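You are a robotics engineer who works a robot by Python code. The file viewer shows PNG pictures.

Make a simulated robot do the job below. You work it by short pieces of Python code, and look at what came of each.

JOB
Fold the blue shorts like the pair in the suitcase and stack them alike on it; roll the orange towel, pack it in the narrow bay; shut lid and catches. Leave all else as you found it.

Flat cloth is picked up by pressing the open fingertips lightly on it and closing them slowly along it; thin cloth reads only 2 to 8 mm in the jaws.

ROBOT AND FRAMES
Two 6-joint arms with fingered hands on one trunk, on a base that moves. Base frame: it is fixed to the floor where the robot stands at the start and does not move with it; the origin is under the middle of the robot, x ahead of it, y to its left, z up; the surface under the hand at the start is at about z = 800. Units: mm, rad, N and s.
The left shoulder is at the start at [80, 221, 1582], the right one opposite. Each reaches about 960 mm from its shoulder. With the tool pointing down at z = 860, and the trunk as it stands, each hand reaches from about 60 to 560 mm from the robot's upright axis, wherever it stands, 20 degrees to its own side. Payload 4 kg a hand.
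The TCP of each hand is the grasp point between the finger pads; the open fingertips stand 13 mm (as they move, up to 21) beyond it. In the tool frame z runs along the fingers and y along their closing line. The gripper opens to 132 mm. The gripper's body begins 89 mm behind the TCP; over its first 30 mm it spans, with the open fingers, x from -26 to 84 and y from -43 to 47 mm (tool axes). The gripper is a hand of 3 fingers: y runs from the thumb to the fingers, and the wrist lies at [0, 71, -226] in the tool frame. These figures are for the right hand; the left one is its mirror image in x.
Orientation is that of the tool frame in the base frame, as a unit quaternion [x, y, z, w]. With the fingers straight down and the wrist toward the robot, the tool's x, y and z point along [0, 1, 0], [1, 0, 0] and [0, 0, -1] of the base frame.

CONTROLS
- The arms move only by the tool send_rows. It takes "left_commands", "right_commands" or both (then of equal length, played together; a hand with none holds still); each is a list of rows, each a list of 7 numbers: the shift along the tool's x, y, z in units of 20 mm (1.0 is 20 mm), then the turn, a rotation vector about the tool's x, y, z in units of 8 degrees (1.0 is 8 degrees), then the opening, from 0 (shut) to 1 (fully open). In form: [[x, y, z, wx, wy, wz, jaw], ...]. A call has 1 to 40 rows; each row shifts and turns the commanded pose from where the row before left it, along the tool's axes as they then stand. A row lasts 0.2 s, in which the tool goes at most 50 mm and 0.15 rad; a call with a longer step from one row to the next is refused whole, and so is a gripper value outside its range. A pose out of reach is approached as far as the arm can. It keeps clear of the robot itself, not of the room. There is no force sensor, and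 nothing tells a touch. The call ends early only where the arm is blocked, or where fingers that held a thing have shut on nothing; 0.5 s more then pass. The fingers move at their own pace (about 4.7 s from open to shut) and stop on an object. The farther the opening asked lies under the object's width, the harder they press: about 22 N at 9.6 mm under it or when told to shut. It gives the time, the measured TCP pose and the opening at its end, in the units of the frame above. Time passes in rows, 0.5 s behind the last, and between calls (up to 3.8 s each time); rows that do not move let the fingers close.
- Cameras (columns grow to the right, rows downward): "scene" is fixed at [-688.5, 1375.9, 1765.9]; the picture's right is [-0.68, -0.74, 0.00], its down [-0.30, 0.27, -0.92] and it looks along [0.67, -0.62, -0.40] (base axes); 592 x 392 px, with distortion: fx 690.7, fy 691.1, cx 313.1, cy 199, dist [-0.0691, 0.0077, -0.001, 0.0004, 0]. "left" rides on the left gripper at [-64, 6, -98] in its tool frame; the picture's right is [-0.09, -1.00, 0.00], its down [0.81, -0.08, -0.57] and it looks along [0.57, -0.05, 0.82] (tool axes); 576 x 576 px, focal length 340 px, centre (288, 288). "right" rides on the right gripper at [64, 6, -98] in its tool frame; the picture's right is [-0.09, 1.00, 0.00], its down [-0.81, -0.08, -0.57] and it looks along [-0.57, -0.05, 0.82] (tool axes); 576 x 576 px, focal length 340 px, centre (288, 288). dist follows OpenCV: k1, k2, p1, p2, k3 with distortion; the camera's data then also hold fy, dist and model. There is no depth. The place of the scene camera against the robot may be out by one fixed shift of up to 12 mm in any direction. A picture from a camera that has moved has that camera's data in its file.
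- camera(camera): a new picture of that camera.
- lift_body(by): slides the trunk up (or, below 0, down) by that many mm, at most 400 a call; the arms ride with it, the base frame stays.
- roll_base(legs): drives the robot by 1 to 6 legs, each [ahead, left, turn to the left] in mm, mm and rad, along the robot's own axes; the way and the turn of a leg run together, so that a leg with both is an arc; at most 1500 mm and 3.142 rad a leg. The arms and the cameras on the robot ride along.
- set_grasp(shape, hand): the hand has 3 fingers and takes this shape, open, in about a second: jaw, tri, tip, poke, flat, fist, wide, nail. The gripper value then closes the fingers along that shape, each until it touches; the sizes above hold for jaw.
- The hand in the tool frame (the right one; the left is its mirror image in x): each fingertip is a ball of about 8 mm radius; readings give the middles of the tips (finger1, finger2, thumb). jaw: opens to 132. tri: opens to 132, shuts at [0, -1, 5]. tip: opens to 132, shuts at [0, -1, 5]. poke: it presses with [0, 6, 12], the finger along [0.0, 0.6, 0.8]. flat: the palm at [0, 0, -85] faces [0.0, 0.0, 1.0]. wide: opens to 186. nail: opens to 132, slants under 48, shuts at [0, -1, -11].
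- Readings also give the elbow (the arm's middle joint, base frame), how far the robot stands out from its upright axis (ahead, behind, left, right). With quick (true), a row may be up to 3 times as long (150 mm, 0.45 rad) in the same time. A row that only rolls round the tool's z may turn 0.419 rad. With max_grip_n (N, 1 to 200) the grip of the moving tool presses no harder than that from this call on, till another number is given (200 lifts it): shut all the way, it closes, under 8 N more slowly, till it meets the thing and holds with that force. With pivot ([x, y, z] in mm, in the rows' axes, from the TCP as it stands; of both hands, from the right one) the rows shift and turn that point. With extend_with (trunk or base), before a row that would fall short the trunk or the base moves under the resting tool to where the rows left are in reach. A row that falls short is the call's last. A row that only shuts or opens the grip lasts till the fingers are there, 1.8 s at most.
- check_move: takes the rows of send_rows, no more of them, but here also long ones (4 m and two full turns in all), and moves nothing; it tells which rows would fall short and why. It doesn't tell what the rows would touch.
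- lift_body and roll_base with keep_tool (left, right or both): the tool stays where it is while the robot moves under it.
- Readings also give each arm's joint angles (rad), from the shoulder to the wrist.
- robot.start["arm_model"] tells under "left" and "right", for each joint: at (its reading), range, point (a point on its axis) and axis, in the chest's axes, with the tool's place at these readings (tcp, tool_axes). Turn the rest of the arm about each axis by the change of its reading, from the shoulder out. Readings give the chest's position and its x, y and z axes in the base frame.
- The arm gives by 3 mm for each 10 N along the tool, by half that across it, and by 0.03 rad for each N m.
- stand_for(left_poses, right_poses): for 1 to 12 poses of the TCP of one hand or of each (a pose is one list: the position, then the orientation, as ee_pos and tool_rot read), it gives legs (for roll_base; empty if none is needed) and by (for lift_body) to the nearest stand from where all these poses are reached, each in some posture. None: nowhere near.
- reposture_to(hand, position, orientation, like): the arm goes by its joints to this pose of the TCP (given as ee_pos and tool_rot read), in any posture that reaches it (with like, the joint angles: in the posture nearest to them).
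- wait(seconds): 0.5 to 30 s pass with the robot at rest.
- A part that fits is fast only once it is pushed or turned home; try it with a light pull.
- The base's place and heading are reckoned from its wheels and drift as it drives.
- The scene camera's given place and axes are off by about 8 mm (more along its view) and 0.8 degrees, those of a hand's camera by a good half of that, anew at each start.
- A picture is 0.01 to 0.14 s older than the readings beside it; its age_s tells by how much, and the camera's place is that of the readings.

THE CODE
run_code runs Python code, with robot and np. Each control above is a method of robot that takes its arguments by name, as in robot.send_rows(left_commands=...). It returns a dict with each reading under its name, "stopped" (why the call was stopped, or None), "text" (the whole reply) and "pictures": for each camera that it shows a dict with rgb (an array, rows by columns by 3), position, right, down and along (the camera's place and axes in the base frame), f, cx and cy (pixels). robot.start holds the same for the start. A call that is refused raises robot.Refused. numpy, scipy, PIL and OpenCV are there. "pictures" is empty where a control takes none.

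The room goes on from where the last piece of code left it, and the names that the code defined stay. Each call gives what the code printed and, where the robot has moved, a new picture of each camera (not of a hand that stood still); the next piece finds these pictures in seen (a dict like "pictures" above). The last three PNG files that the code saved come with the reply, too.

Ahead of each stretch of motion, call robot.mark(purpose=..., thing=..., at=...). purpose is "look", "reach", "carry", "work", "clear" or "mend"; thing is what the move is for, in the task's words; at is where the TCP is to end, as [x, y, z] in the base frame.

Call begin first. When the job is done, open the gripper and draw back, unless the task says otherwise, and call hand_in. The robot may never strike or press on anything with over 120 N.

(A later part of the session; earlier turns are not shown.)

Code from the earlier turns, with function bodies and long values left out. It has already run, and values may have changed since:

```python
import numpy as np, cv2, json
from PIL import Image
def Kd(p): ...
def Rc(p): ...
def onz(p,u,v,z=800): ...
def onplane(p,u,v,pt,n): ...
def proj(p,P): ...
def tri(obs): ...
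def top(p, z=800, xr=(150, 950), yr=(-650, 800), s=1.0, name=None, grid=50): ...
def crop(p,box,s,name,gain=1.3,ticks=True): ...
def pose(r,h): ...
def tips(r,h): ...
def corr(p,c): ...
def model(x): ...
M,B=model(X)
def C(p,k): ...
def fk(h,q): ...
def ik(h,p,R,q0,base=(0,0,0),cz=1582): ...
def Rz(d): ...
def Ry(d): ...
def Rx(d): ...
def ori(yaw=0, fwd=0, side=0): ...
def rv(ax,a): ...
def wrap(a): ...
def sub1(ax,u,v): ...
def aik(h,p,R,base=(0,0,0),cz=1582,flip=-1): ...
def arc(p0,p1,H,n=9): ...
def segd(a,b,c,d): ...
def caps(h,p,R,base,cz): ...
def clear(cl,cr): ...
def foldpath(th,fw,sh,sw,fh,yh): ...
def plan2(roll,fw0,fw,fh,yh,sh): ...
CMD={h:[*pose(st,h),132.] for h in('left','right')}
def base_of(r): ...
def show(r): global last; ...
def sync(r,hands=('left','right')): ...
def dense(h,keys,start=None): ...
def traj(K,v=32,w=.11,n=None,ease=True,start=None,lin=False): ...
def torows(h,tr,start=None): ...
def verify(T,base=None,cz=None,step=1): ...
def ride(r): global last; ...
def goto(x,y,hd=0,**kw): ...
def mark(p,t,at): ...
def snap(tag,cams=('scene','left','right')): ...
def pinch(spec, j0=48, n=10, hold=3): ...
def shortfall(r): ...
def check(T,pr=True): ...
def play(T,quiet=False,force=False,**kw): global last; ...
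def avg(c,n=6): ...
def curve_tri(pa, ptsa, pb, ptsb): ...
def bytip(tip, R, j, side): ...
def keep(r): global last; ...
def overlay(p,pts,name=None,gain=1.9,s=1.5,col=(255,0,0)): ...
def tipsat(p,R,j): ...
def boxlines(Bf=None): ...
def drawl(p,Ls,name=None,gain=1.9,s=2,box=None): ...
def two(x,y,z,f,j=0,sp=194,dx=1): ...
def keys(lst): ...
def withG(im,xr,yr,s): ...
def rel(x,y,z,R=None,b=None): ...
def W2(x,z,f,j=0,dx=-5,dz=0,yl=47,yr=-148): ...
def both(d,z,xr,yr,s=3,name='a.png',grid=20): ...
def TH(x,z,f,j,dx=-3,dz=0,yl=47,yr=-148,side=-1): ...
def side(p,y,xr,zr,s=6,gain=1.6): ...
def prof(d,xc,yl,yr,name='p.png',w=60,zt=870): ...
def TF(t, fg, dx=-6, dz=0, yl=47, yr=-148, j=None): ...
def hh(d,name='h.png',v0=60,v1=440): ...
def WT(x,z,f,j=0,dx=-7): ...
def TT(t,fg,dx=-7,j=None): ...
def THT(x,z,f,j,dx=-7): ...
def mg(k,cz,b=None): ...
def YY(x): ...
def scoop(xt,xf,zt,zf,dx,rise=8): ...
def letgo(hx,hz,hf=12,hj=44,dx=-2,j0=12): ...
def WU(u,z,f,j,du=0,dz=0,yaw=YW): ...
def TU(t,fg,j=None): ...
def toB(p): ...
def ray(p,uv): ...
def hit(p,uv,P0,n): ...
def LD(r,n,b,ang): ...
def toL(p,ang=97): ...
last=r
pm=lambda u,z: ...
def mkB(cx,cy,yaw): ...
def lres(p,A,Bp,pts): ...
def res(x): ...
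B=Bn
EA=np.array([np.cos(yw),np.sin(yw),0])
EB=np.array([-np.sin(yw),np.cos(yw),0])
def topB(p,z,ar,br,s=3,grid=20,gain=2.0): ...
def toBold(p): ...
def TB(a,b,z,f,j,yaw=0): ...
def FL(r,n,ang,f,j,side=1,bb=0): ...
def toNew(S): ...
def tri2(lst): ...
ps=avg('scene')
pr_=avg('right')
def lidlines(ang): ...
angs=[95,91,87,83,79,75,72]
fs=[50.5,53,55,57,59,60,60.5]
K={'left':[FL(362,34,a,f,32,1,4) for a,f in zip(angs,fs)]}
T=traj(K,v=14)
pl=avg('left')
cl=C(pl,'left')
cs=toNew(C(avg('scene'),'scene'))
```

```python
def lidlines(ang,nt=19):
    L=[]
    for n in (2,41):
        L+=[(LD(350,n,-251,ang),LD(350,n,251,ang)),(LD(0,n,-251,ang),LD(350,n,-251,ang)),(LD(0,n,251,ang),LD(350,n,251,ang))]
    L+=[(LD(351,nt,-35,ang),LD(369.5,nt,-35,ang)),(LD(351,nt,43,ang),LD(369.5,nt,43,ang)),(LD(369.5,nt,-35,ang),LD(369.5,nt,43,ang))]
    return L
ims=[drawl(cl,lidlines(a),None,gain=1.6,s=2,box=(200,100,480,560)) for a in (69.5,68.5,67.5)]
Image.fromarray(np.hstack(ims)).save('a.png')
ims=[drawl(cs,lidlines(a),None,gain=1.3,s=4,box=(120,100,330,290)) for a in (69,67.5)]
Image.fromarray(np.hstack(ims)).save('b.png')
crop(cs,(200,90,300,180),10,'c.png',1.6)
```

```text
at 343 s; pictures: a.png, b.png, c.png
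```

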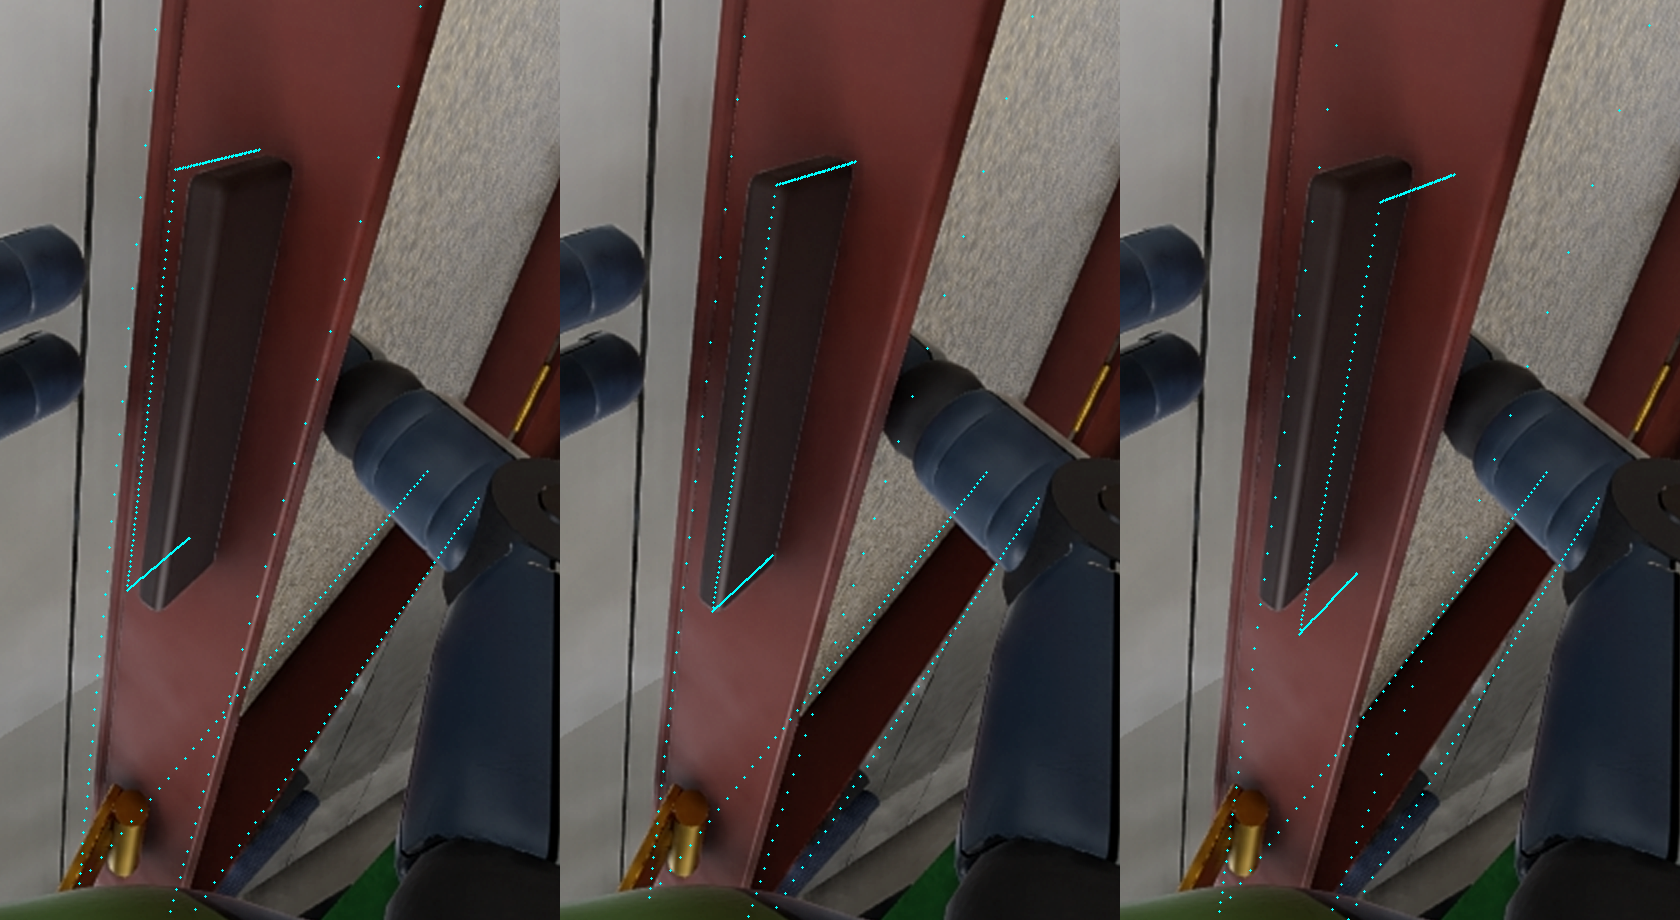

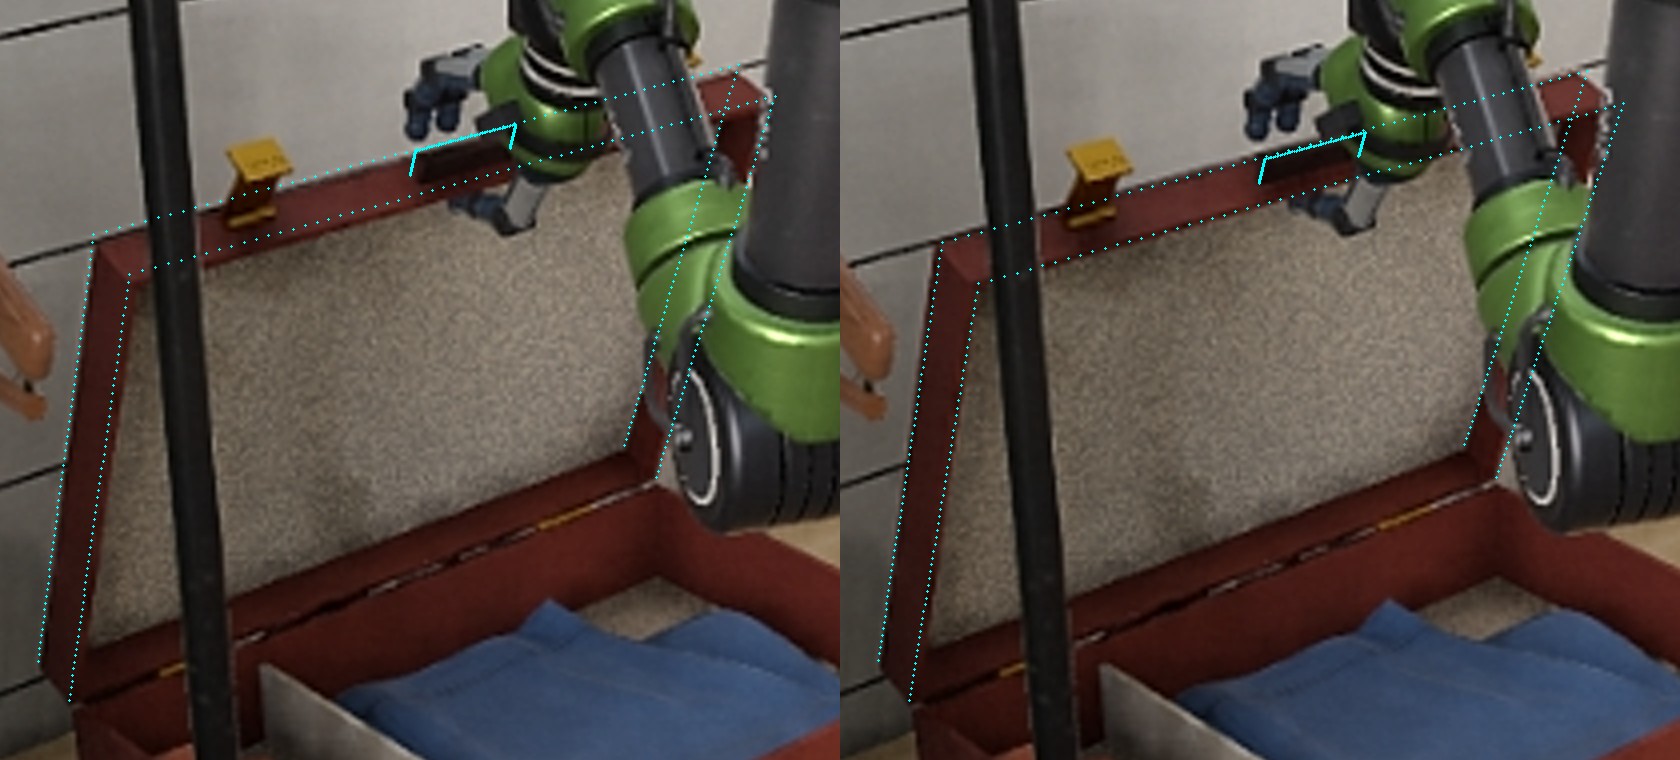

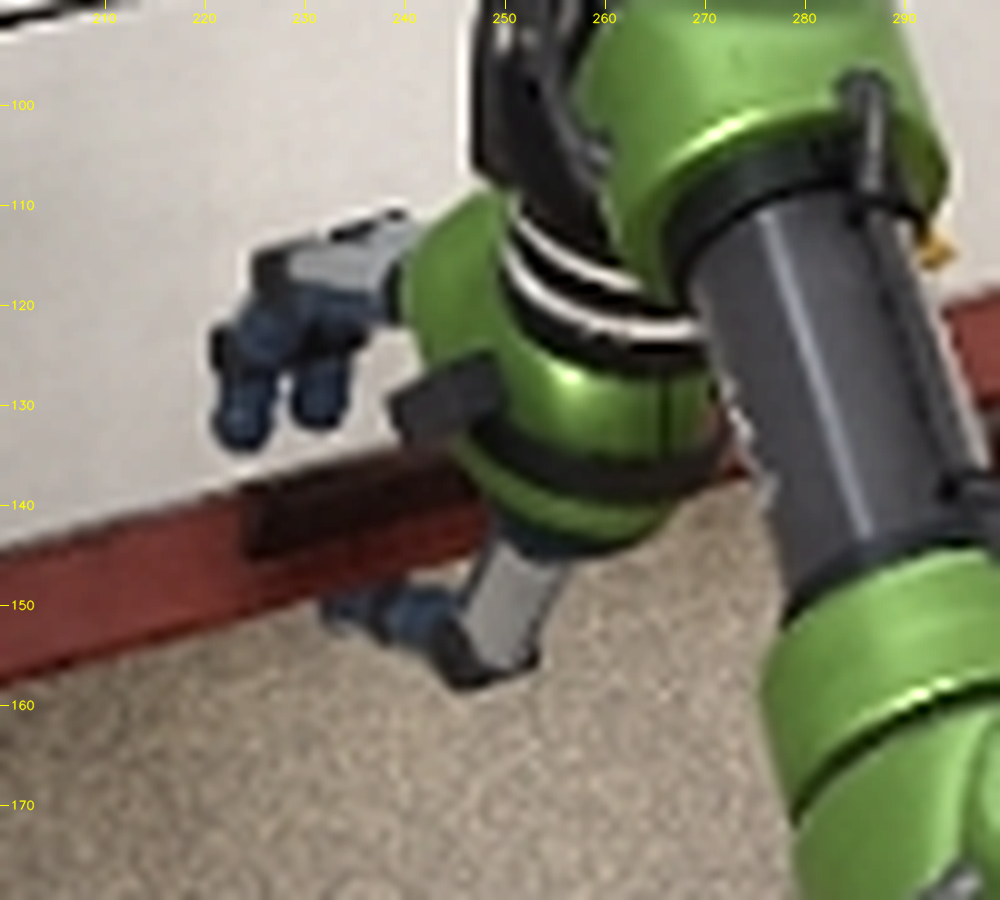

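```python
p0,R0,j0=CMD['left']
ball0=p0+R0@np.array([0,-(j0/2+8.3),4.5]);c0=LD(342,1,4,68.6)
dC=R0.T@(ball0-c0);print('ball from contact (tool)',dC.round(1),toL(ball0,68.6).round(1))
def onthumb(t,f,j,r=342):
    R=ori(M['yaw'],f);return bytip(LD(r,1,4,t)+R@dC,R,j,-1)
KK=[(64,60.5,35),(57,60,40),(50,58,46),(42,56.5,51),(34,55.5,55),(26,55,58),(18,55,60),(12,55,60),(7,55,60)]
K={'left':[onthumb(*k) for k in KK]}
for (p,R,j),k in zip(K['left'],KK):
    t=tipsat(p,R,j);print(k,np.round(toL(t[0],k[0])[:2]),np.round(toL(t[2],k[0])[:2]),toB(t[2]).round(),p.round())
T=traj(K,v=18)
verify(T);print(check(T))
K2={'left':K['left']+[TB(-186,4,912,55,60),TB(-186,4,892,55,60),TB(-215,4,900,55,60)]}
T2=traj(K2,v=18);verify(T2);print(check(T2))
```

```text
ball from contact (tool) [-0.4  4.6 20.8] [328.7  17.7   2.9]
(64, 60.5, 35) [356.  59.] [327.  16.] [  45.    3. 1188.] [ 633.  458. 1213.]
(57, 60, 40) [350.  65.] [325.  14.] [   9.    3. 1167.] [ 598.  457. 1195.]
(50, 58, 46) [342.  71.] [324.  11.] [ -25.    3. 1142.] [ 567.  456. 1171.]
(42, 56.5, 51) [331.  75.] [322.   8.] [ -60.    3. 1109.] [ 534.  454. 1140.]
(34, 55.5, 55) [320.  76.] [321.   5.] [ -89.    3. 1071.] [ 506.  453. 1103.]
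(26, 55, 58) [308.  75.] [321.   2.] [-113.    3. 1029.] [ 483.  452. 1063.]
(18, 55, 60) [298.  72.] [321.  -1.] [-131.    3.  985.] [ 466.  451. 1019.]
(12, 55, 60) [291.  67.] [322.  -3.] [-141.    3.  951.] [456. 451. 985.]
(7, 55, 60) [285.  62.] [322.  -5.] [-146.    3.  921.] [451. 451. 955.]
rows 22 margin [0.14 0.29] [0 0] clear 223 15 dq 0.05
True
rows 27 margin [0.14 0.29] [0 0] clear 216 26 dq 0.08
True
at 343 s; pictures: scene
```

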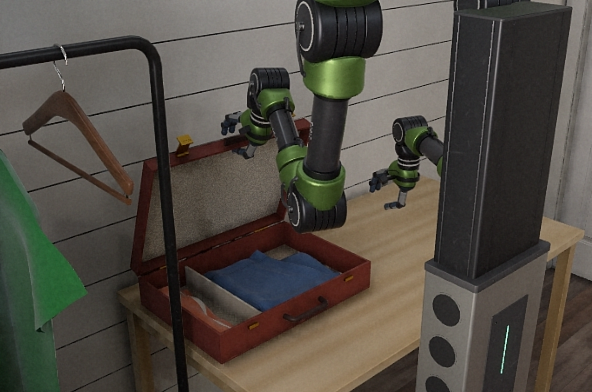

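```python
mark('work','lid',T['left'][-1][0])
r=play(T)
print(np.round([toL(t,7) for t in tips(last,'left')],1),np.round([toB(t) for t in tips(last,'left')],1))
pl=avg('left');cl=C(pl,'left');drawl(cl,lidlines(7),'a.png',gain=1.4,s=2)
cs=toNew(C(avg('scene'),'scene'));drawl(cs,lidlines(7)+boxlines(B),'b.png',gain=1.3,s=4,box=(100,160,400,380))
```

```text
t 348.4 stop None base [52.9, 375.5, 0.019] cz 1585.3
  left [449.3 451.9 953.8] err [-2.2  1.1 -1.6] rot [ 0.1 -0.1  0.2] open 58.8 q [-0.71, -0.393, 0.0, 1.829, -0.157, -1.22, 0.761]
  right [ 506.9   62.4 1005.2] err [-0.5 -0.2 -0.6] rot [0. 0. 0.] open 43.8 q [0.34, -0.241, 0.0, 1.957, -0.01, -1.71, -0.335]
[[287.3  60.   -6.1]
 [287.7  58.8  16.9]
 [323.2  -7.6   3.7]] [[-103.3   -6.1  981.5]
 [-103.9   16.9  980.4]
 [-147.2    3.7  918.9]]
at 348 s; pictures: scene, left, a.png, b.png
```

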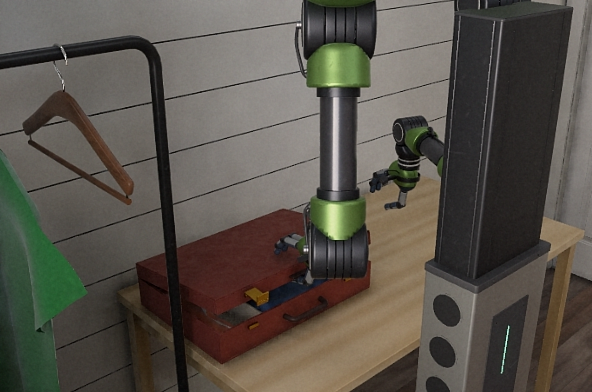

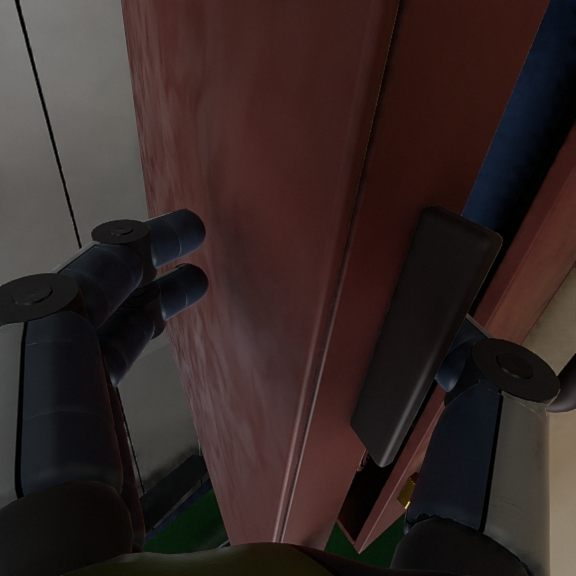

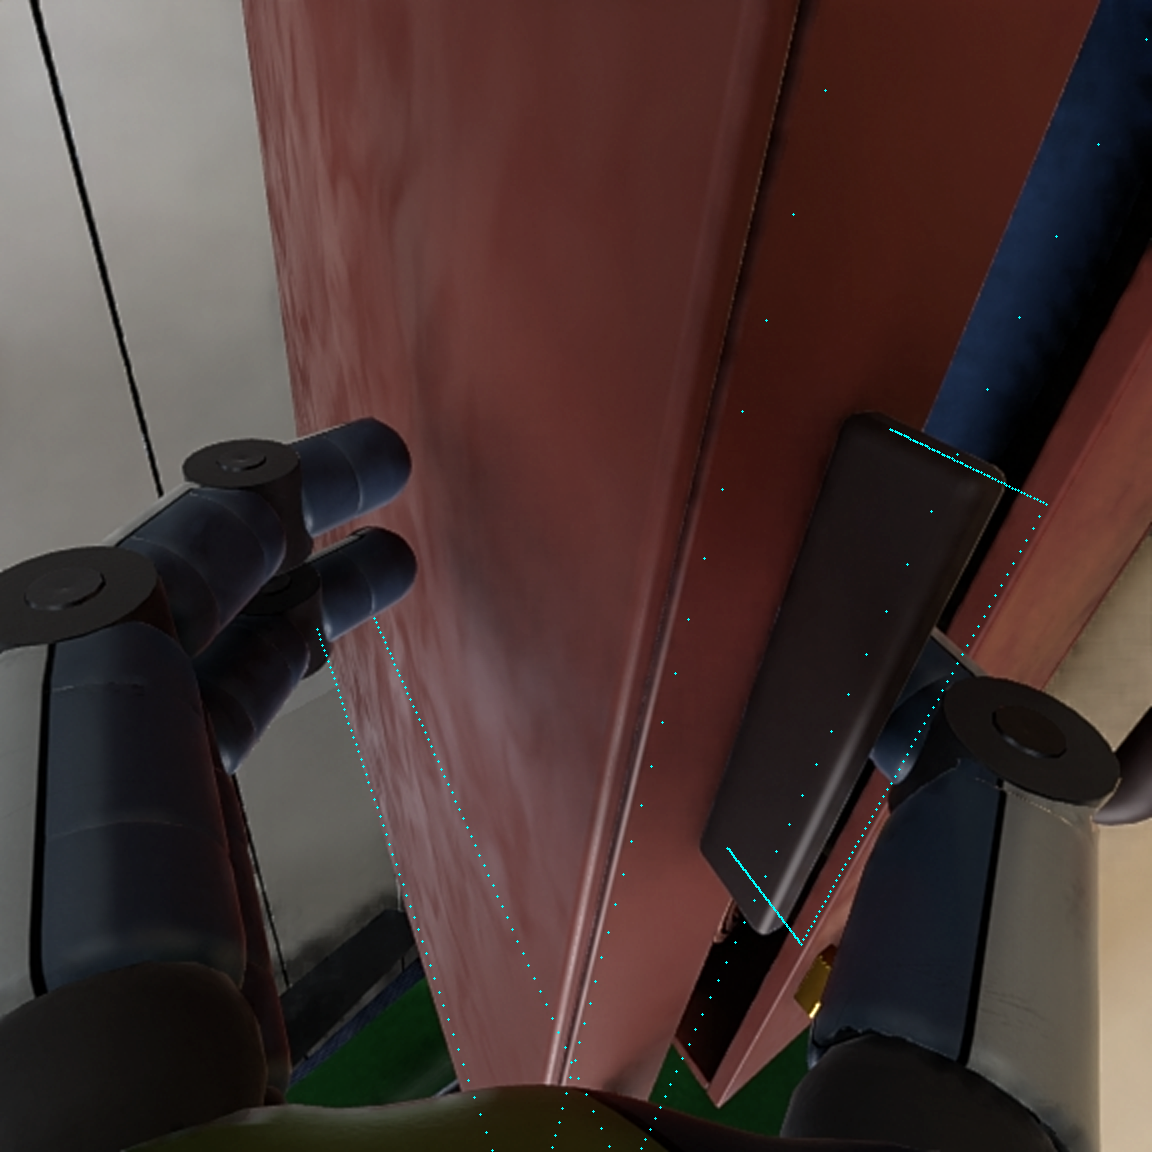

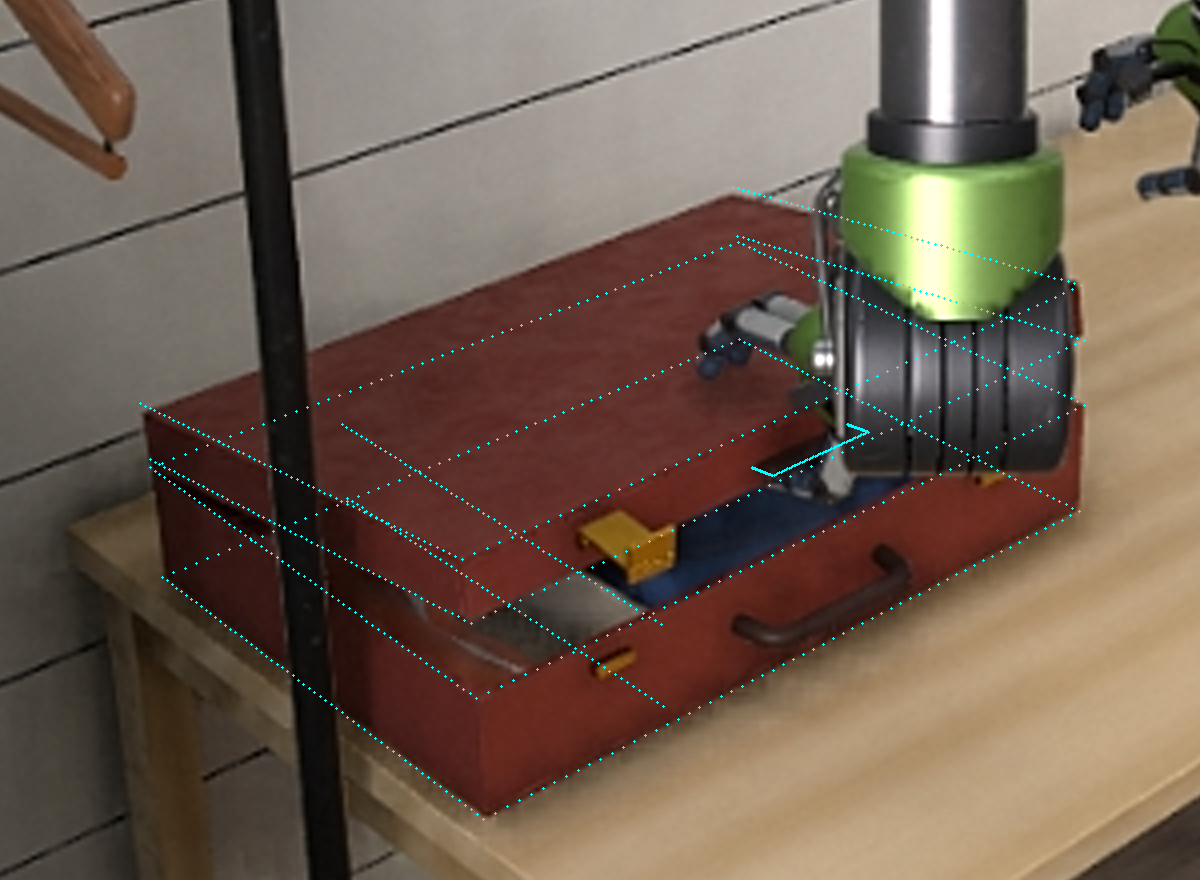

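```python
K={'left':[TB(-163,4,916,55,60),TB(-175,4,913,55,60),TB(-183,4,908,55,62),TB(-185,4,900,55,65),TB(-186,4,891,55,68)]}
T=traj(K,v=6.5)
verify(T)
for p,R,j in T['left']:
    t=tipsat(p,R,j);print(toB(t[2]).round(),toB(t[0]).round(),round(j))
mark('work','lid',T['left'][-1][0])
r=play(T)
print(np.round([toB(t) for t in tips(last,'left')],1))
pl=avg('left');cl=C(pl,'left');drawl(cl,lidlines(0),'a.png',gain=1.4,s=2)
cs=toNew(C(avg('scene'),'scene'));drawl(cs,[],'b.png',gain=1.3,s=4,box=(100,160,400,380))
```

```text
rows 10 margin [0.71 0.29] [6 0] clear 230 6 dq 0.02
[-149.    3.  920.] [-104.   17.  982.] 60
[-154.    4.  919.] [-109.   17.  981.] 60
[-160.    4.  917.] [-115.   17.  979.] 60
[-166.    4.  915.] [-121.   17.  977.] 60
[-172.    4.  914.] [-127.   17.  976.] 60
[-178.    4.  911.] [-133.   17.  974.] 61
[-184.    4.  907.] [-138.   17.  971.] 62
[-186.    4.  900.] [-138.   17.  966.] 65
[-186.    4.  894.] [-137.   17.  962.] 67
[-187.    4.  891.] [-137.   18.  959.] 68
t 351.0 stop None base [52.9, 375.5, 0.019] cz 1585.3
  left [413.4 451.4 927.1] err [ 0.5  1.1 -1.1] rot [ 0.1 -0.1  0.1] open 68.7 q [-0.827, -0.44, 0.0, 1.778, -0.19, -1.143, 0.901]
  right [ 507.3   62.6 1005.1] err [-0.1  0.  -0.7] rot [0. 0. 0.] open 43.8 q [0.34, -0.241, 0.0, 1.955, -0.01, -1.71, -0.335]
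[[-137.1   -5.3  959.5]
 [-135.8   18.3  958.4]
 [-187.1    5.2  888.7]]
at 351 s; pictures: scene, left, a.png, b.png
```

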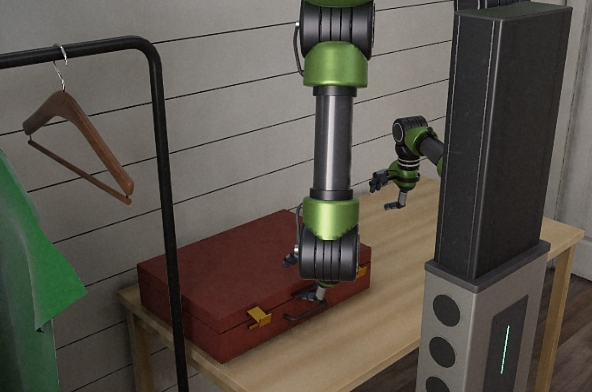

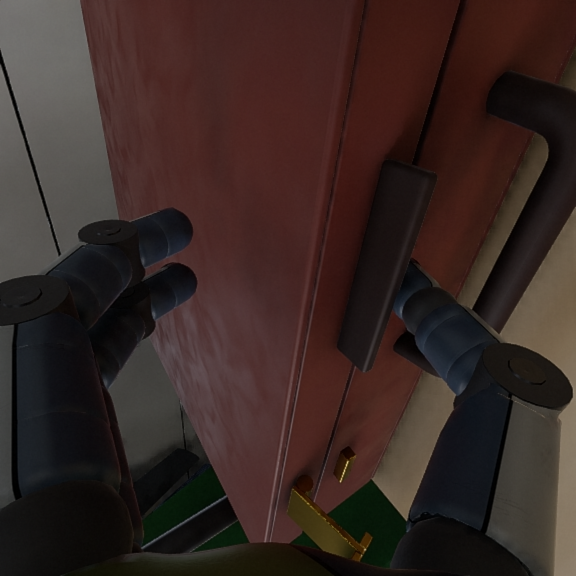

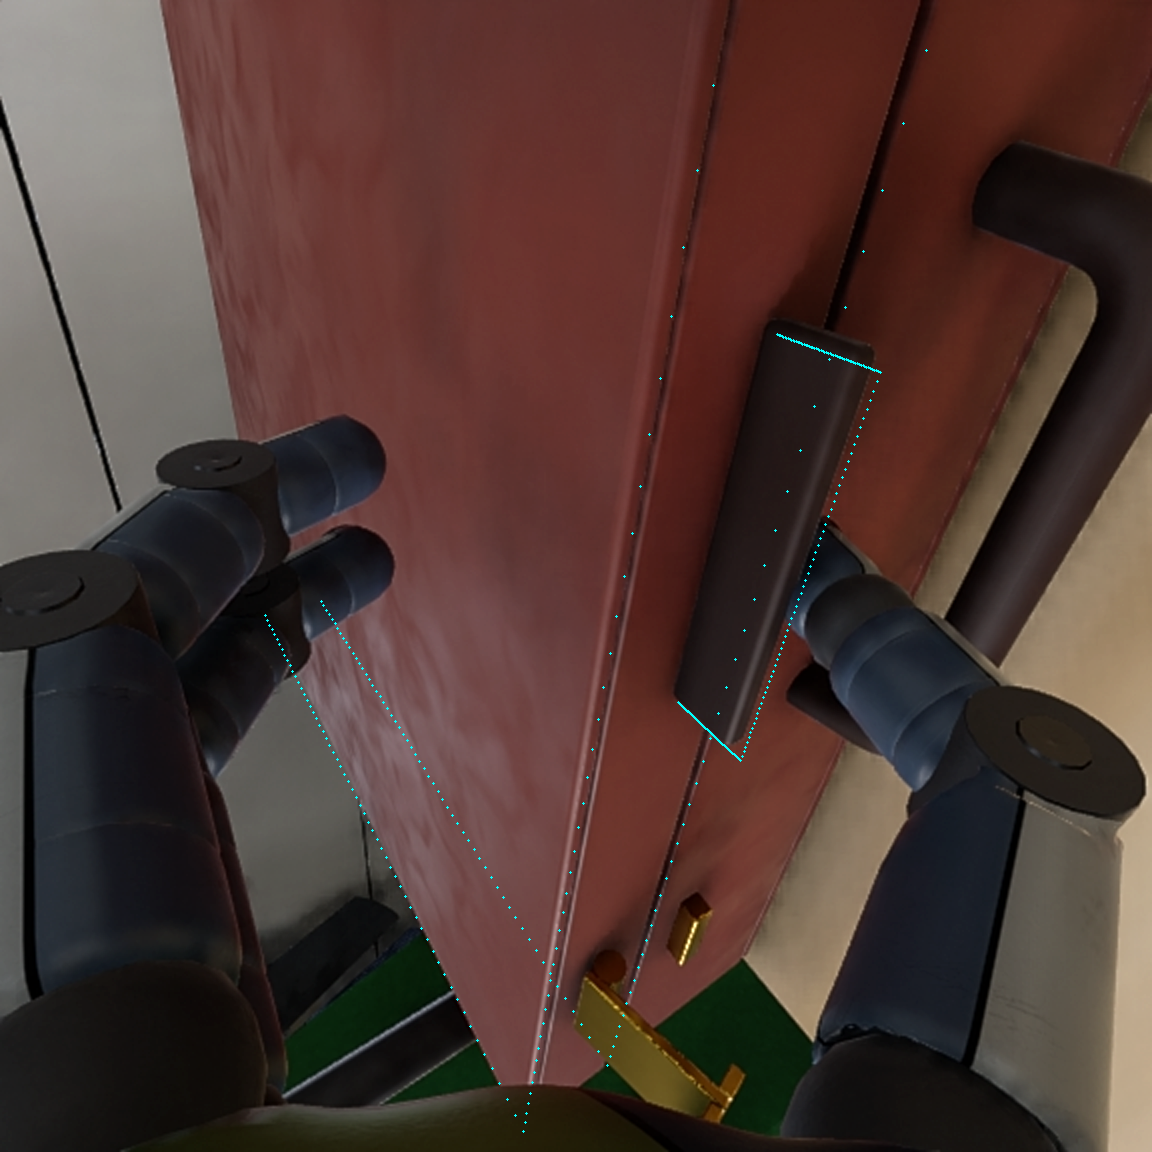

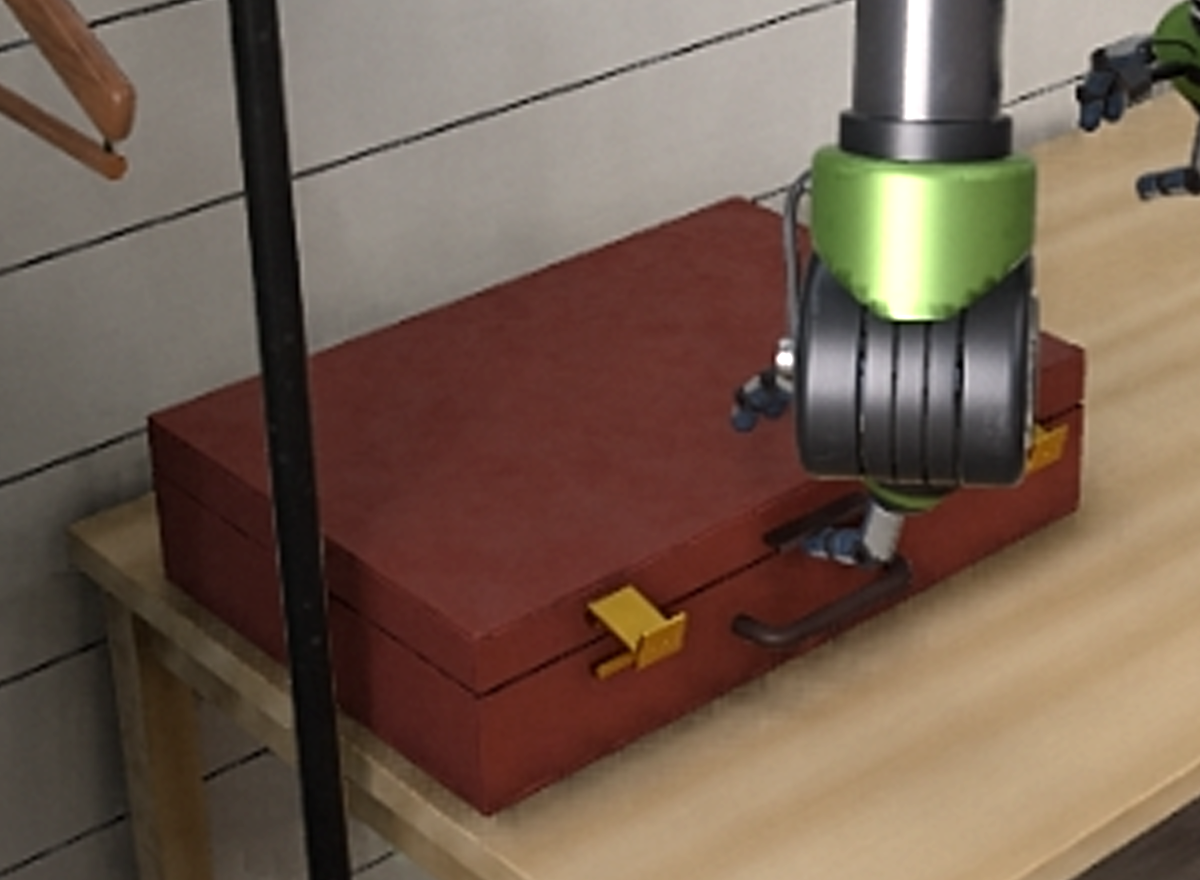

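```python
crop(cl,(270,430,390,570),8,'a.png',2.0)
crop(cs,(235,295,285,340),20,'b.png',1.5)
pr_=avg('right');cr=C(pr_,'right');crop(cr,(0,0,576,576),2,'c.png',1.4)
```

```text
at 351 s; pictures: a.png, b.png, c.png
```

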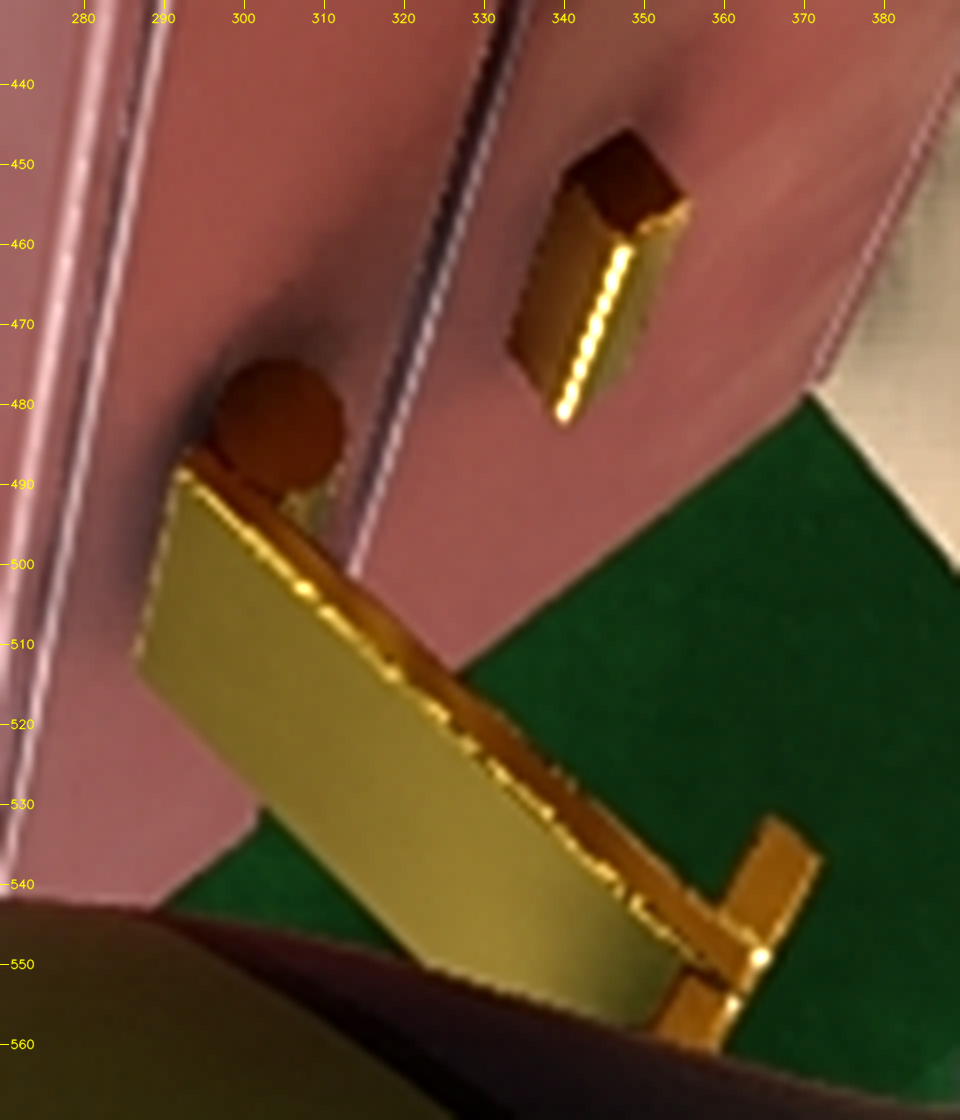

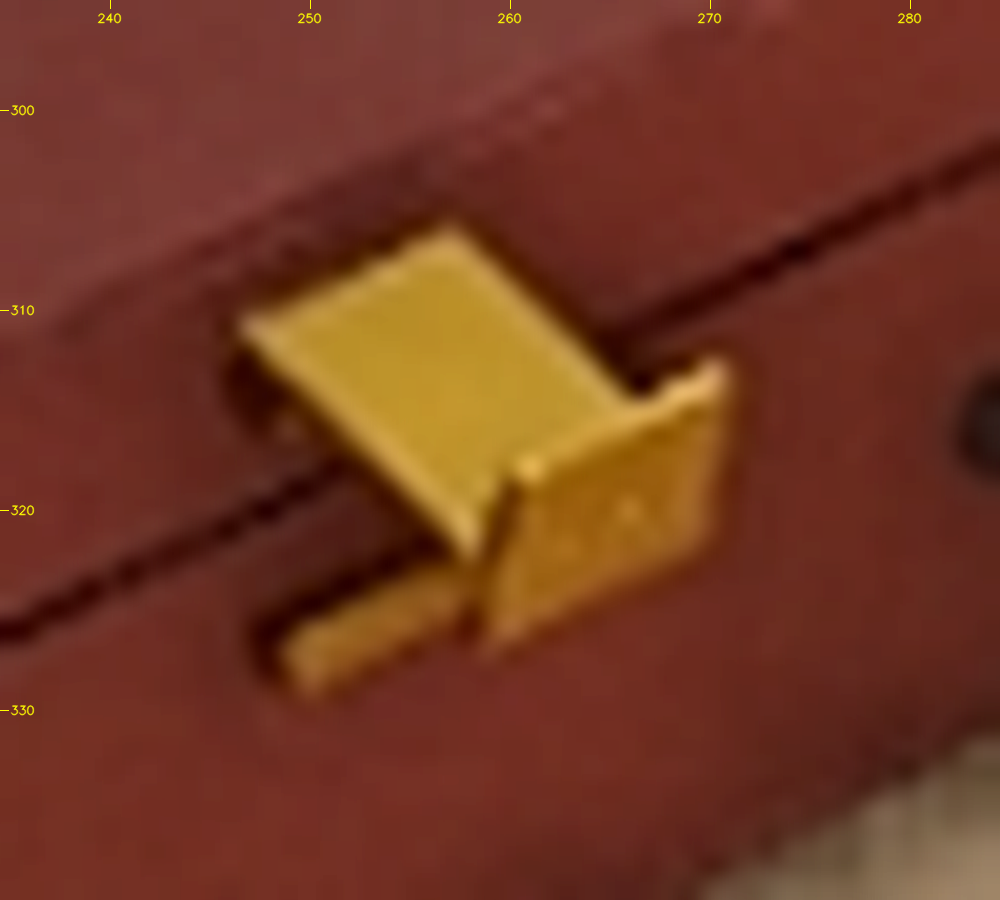

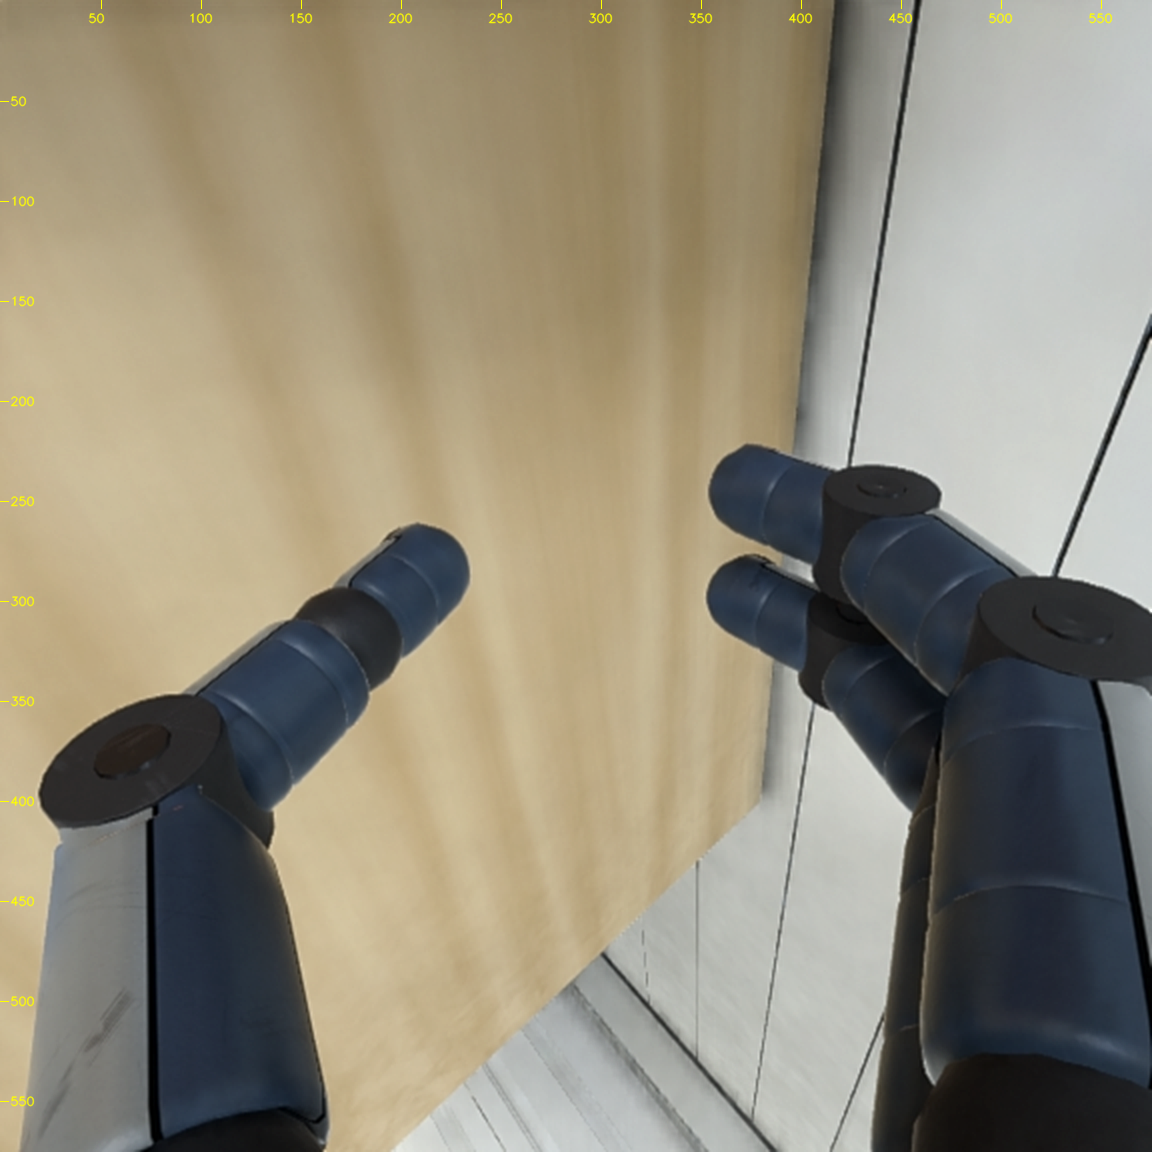

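```python
for nm,uvl,uvs in [('plate top near root',(292.3,488.5),(257.2,305.7)),('plate top far root',(286.5,512),(246.4,310.7)),('keeper far outer top',(340,482),(248.7,326.8)),('lip low near outer',(372,537),(269.8,321.5))]:
    X,e=tri2([(cl,uvl,1),(cs,uvs,.15)]);print(nm,toB(X).round(1),e)
for bb in (142,146,150):
    print('b',bb)
    for nm,uv in [('pin',(304.5,482.5)),('root top',(292.3,488.5)),('root bot',(295,485.5)),('plate/lip top corner',(356,551)),('lip low in',(366,531)),('lip low out',(372.5,537)),('keeper top in',(340,452)),('keeper top out',(348,459.5)),('keeper bot out',(355.5,454.5)),('keeper bot in',(348,445))]:
        print('  ',nm,toB(hit(cl,uv,B(0,bb,0),EB)).round(1))
print('scene on planes')
for nm,uv,P0,n in [('root near',(257.2,305.7),B(-180,0,0),EA),('root far',(246.4,310.7),B(-180,0,0),EA),('lip top far',(260.5,317.5),B(0,181,0),EB),('lip bottom far',(259,327.3),B(0,181,0),EB),('corner far',(258.2,322),B(0,181,0),EB),('root far',(246.4,310.7),B(0,181,0),EB)]:
    print(nm,toB(hit(cs,uv,P0,n)).round(1))
print(toB(cl['position']).round(1))
```

```text
plate top near root [-178.9  145.   917.2] [0.4, 3.0]
plate top far root [-178.2  176.   916.7] [0.4, 2.8]
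keeper far outer top [-182.8  175.2  875.1] [0.5, 3.0]
lip low near outer [-221.5  145.1  895.2] [0.6, 3.7]
b 142
   pin [-180.6  142.   910.7]
   root top [-179.6  142.   918.7]
   root bot [-179.1  142.   916.4]
   plate/lip top corner [-221.3  142.   908.7]
   lip low in [-217.8  142.   897.8]
   lip low out [-221.6  142.   896.9]
   keeper top in [-177.6  142.   879.9]
   keeper top out [-183.9  142.   878.9]
   keeper bot out [-184.1  142.   872.5]
   keeper bot in [-176.8  142.   872.2]
b 146
   pin [-179.3  146.   909. ]
   root top [-178.3  146.   917.1]
   root bot [-177.7  146.   914.8]
   plate/lip top corner [-220.8  146.   907. ]
   lip low in [-217.2  146.   895.9]
   lip low out [-221.1  146.   894.9]
   keeper top in [-176.3  146.   877.6]
   keeper top out [-182.7  146.   876.6]
   keeper bot out [-182.8  146.   870. ]
   keeper bot in [-175.4  146.   869.7]
b 150
   pin [-178.   150.   907.3]
   root top [-176.9  150.   915.6]
   root bot [-176.4  150.   913.2]
   plate/lip top corner [-220.3  150.   905.2]
   lip low in [-216.7  150.   893.9]
   lip low out [-220.6  150.   892.9]
   keeper top in [-174.9  150.   875.3]
   keeper top out [-181.5  150.   874.3]
   keeper bot out [-181.6  150.   867.6]
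   keeper bot in [-174.1  150.   867.2]
scene on planes
root near [-180.   144.1  914.3]
root far [-180.   175.8  914.5]
lip top far [-236.6  181.   925.7]
lip bottom far [-230.3  181.   896.9]
corner far [-228.1  181.   909.8]
root far [-186.8  181.   919.9]
[-245.7  -58.1  995.5]
at 351 s; pictures: none, as the robot has not moved
```

```python
PIN=np.array([-179.5,909.])
def CT(u,w,phi,b,f,j,pin=None):
    pin=PIN if pin is None else pin
    p=np.radians(phi);a=pin[0]-u*np.cos(p)-w*np.sin(p);z=pin[1]-u*np.sin(p)+w*np.cos(p)
    return TB(a,b,z,f,j)
def arc(b,over=4,pin=None):
    return [CT(27,17,13,b,36,68,pin),CT(28,16,30,b,40,68,pin),CT(29,16,48,b,44,68,pin),CT(30,16,64,b,47,68,pin),CT(31,16,78,b,49,68,pin),CT(31,16,90,b,50,68,pin),CT(31,16-over,90,b,50,68,pin)]
KL=[TB(-206,14,894,53,68),TB(-222,70,928,46,68),TB(-216,140,946,38,68),TB(-210,160,938,36,68)]
p,R,j=CMD['right']
KR=[(p+[0,15,3],R,46),TB(-105,-290,985,35,54),TB(-115,-150,962,28,64),TB(-120,-105,941,26,68)]
T=traj({'left':KL,'right':KR},v=26);verify(T);print(check(T))
T2=traj({'left':KL+arc(160.5),'right':KR+[TB(-120,-105,930,26,68)]*7},v=26);verify(T2);print(check(T2))
T3=traj({'left':KL+[TB(-120,105,941,26,68)]*8,'right':KR+[TB(-210,-160,940,36,68)]+arc(-160)},v=26);verify(T3);print(check(T3))
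for p,R,j in arc(160.5):
    t=tipsat(p,R,j);print(toB(t[2]).round(),toB(t[0]).round(),p.round())
```

```text
rows 13 margin [0.39 0.09] [12  9] clear 133 12 dq 0.12
True
rows 17 margin [0.4  0.09] [12  9] clear 133 12 dq 0.19
True
rows 21 margin [0.12 0.09] [16  9] clear 95 14 dq 0.16
True
[-210.  161.  919.] [-141.  173.  969.] [394. 606. 948.]
[-212.  161.  909.] [-147.  173.  963.] [389. 606. 939.]
[-212.  161.  898.] [-150.  174.  956.] [388. 606. 931.]
[-208.  160.  889.] [-149.  174.  950.] [390. 606. 923.]
[-202.  160.  882.] [-146.  174.  945.] [394. 606. 917.]
[-196.  160.  878.] [-141.  174.  942.] [400. 606. 913.]
[-192.  160.  878.] [-137.  174.  942.] [404. 606. 913.]
at 351 s; pictures: scene
```

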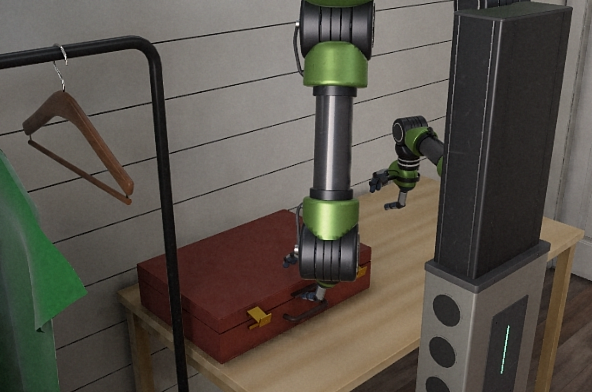

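```python
p,R,j=CMD['right']
KR=[(p+[0,15,2],R,46),TB(-108,-290,980,38,54),TB(-120,-150,958,33,64),TB(-125,-105,942,30,68)]
T=traj({'left':KL,'right':KR},v=26);ms,qs=verify(T)
for i in range(0,len(T['left']),2):
    print(toB(tipsat(*T['left'][i])[2]).round(),toB(tipsat(*T['right'][i])[2]).round(),aik('left',*T['left'][i][:2],*base_of(last))[2].round())
mark('reach','catches',T['left'][-1][0])
r=play(T)
print(np.round([toB(t) for t in tips(last,'left')],1),np.round([toB(t) for t in tips(last,'right')],1))
def catchlines(phi,b0,b1,pin=None):
    pin=PIN if pin is None else pin
    p=np.radians(phi)
    def P(u,w,b): return B(pin[0]-u*np.cos(p)-w*np.sin(p),b,pin[1]-u*np.sin(p)+w*np.cos(p))
    L=[]
    for b in (b0,b1): L+=[(P(-2,8,b),P(42,8,b)),(P(42,-3.5,b),P(42,21,b))]
    L+=[(P(-2,8,b0),P(-2,8,b1)),(P(42,21,b0),P(42,21,b1))]
    return L
pl2=avg('left');cl2=C(pl2,'left');drawl(cl2,lidlines(0)+catchlines(13.5,145,176),'a.png',gain=1.6,s=2)
pr2=avg('right');cr2=C(pr2,'right');drawl(cr2,lidlines(0)+catchlines(13.5,-145,-176),'b.png',gain=1.6,s=2)
```

```text
rows 13 margin [0.39 0.19] [12 10] clear 125 12 dq 0.11
[-199.    9.  892.] [-109. -378.  984.] [  38.  696. 1231.]
[-217.   38.  908.] [-109. -337.  983.] [   9.  703. 1241.]
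[-223.   73.  929.] [-109. -285.  979.] [ -25.  684. 1249.]
[-222.  100.  937.] [-112. -234.  974.] [ -40.  655. 1251.]
[-219.  124.  944.] [-117. -184.  965.] [ -42.  626. 1248.]
[-215.  147.  945.] [-122. -136.  954.] [ -33.  602. 1243.]
[-211.  160.  938.] [-126. -105.  942.] [ -23.  591. 1238.]
t 354.8 stop None base [52.9, 375.5, 0.019] cz 1585.3
  left [393.6 605.7 965.2] err [ 0.3  0.6 -1.3] rot [-0.1 -0.  -0.2] open 67.5 q [0.038, -0.52, 0.0, 2.051, 0.024, -1.6, -0.028]
  right [491.8 344.1 966.3] err [-0.5  0.1 -0.7] rot [ 0.1  0.1 -0.1] open 67.5 q [-0.545, -0.07, 0.0, 1.717, 0.073, -1.81, 0.543]
[[-141.2  149.3  986.6]
 [-140.3  172.9  985.4]
 [-211.   160.6  936.7]] [[ -52.7  -92.6  982.7]
 [ -52.  -117.5  983.8]
 [-126.4 -104.7  941.2]]
at 355 s; pictures: scene, right, left, a.png, b.png
```

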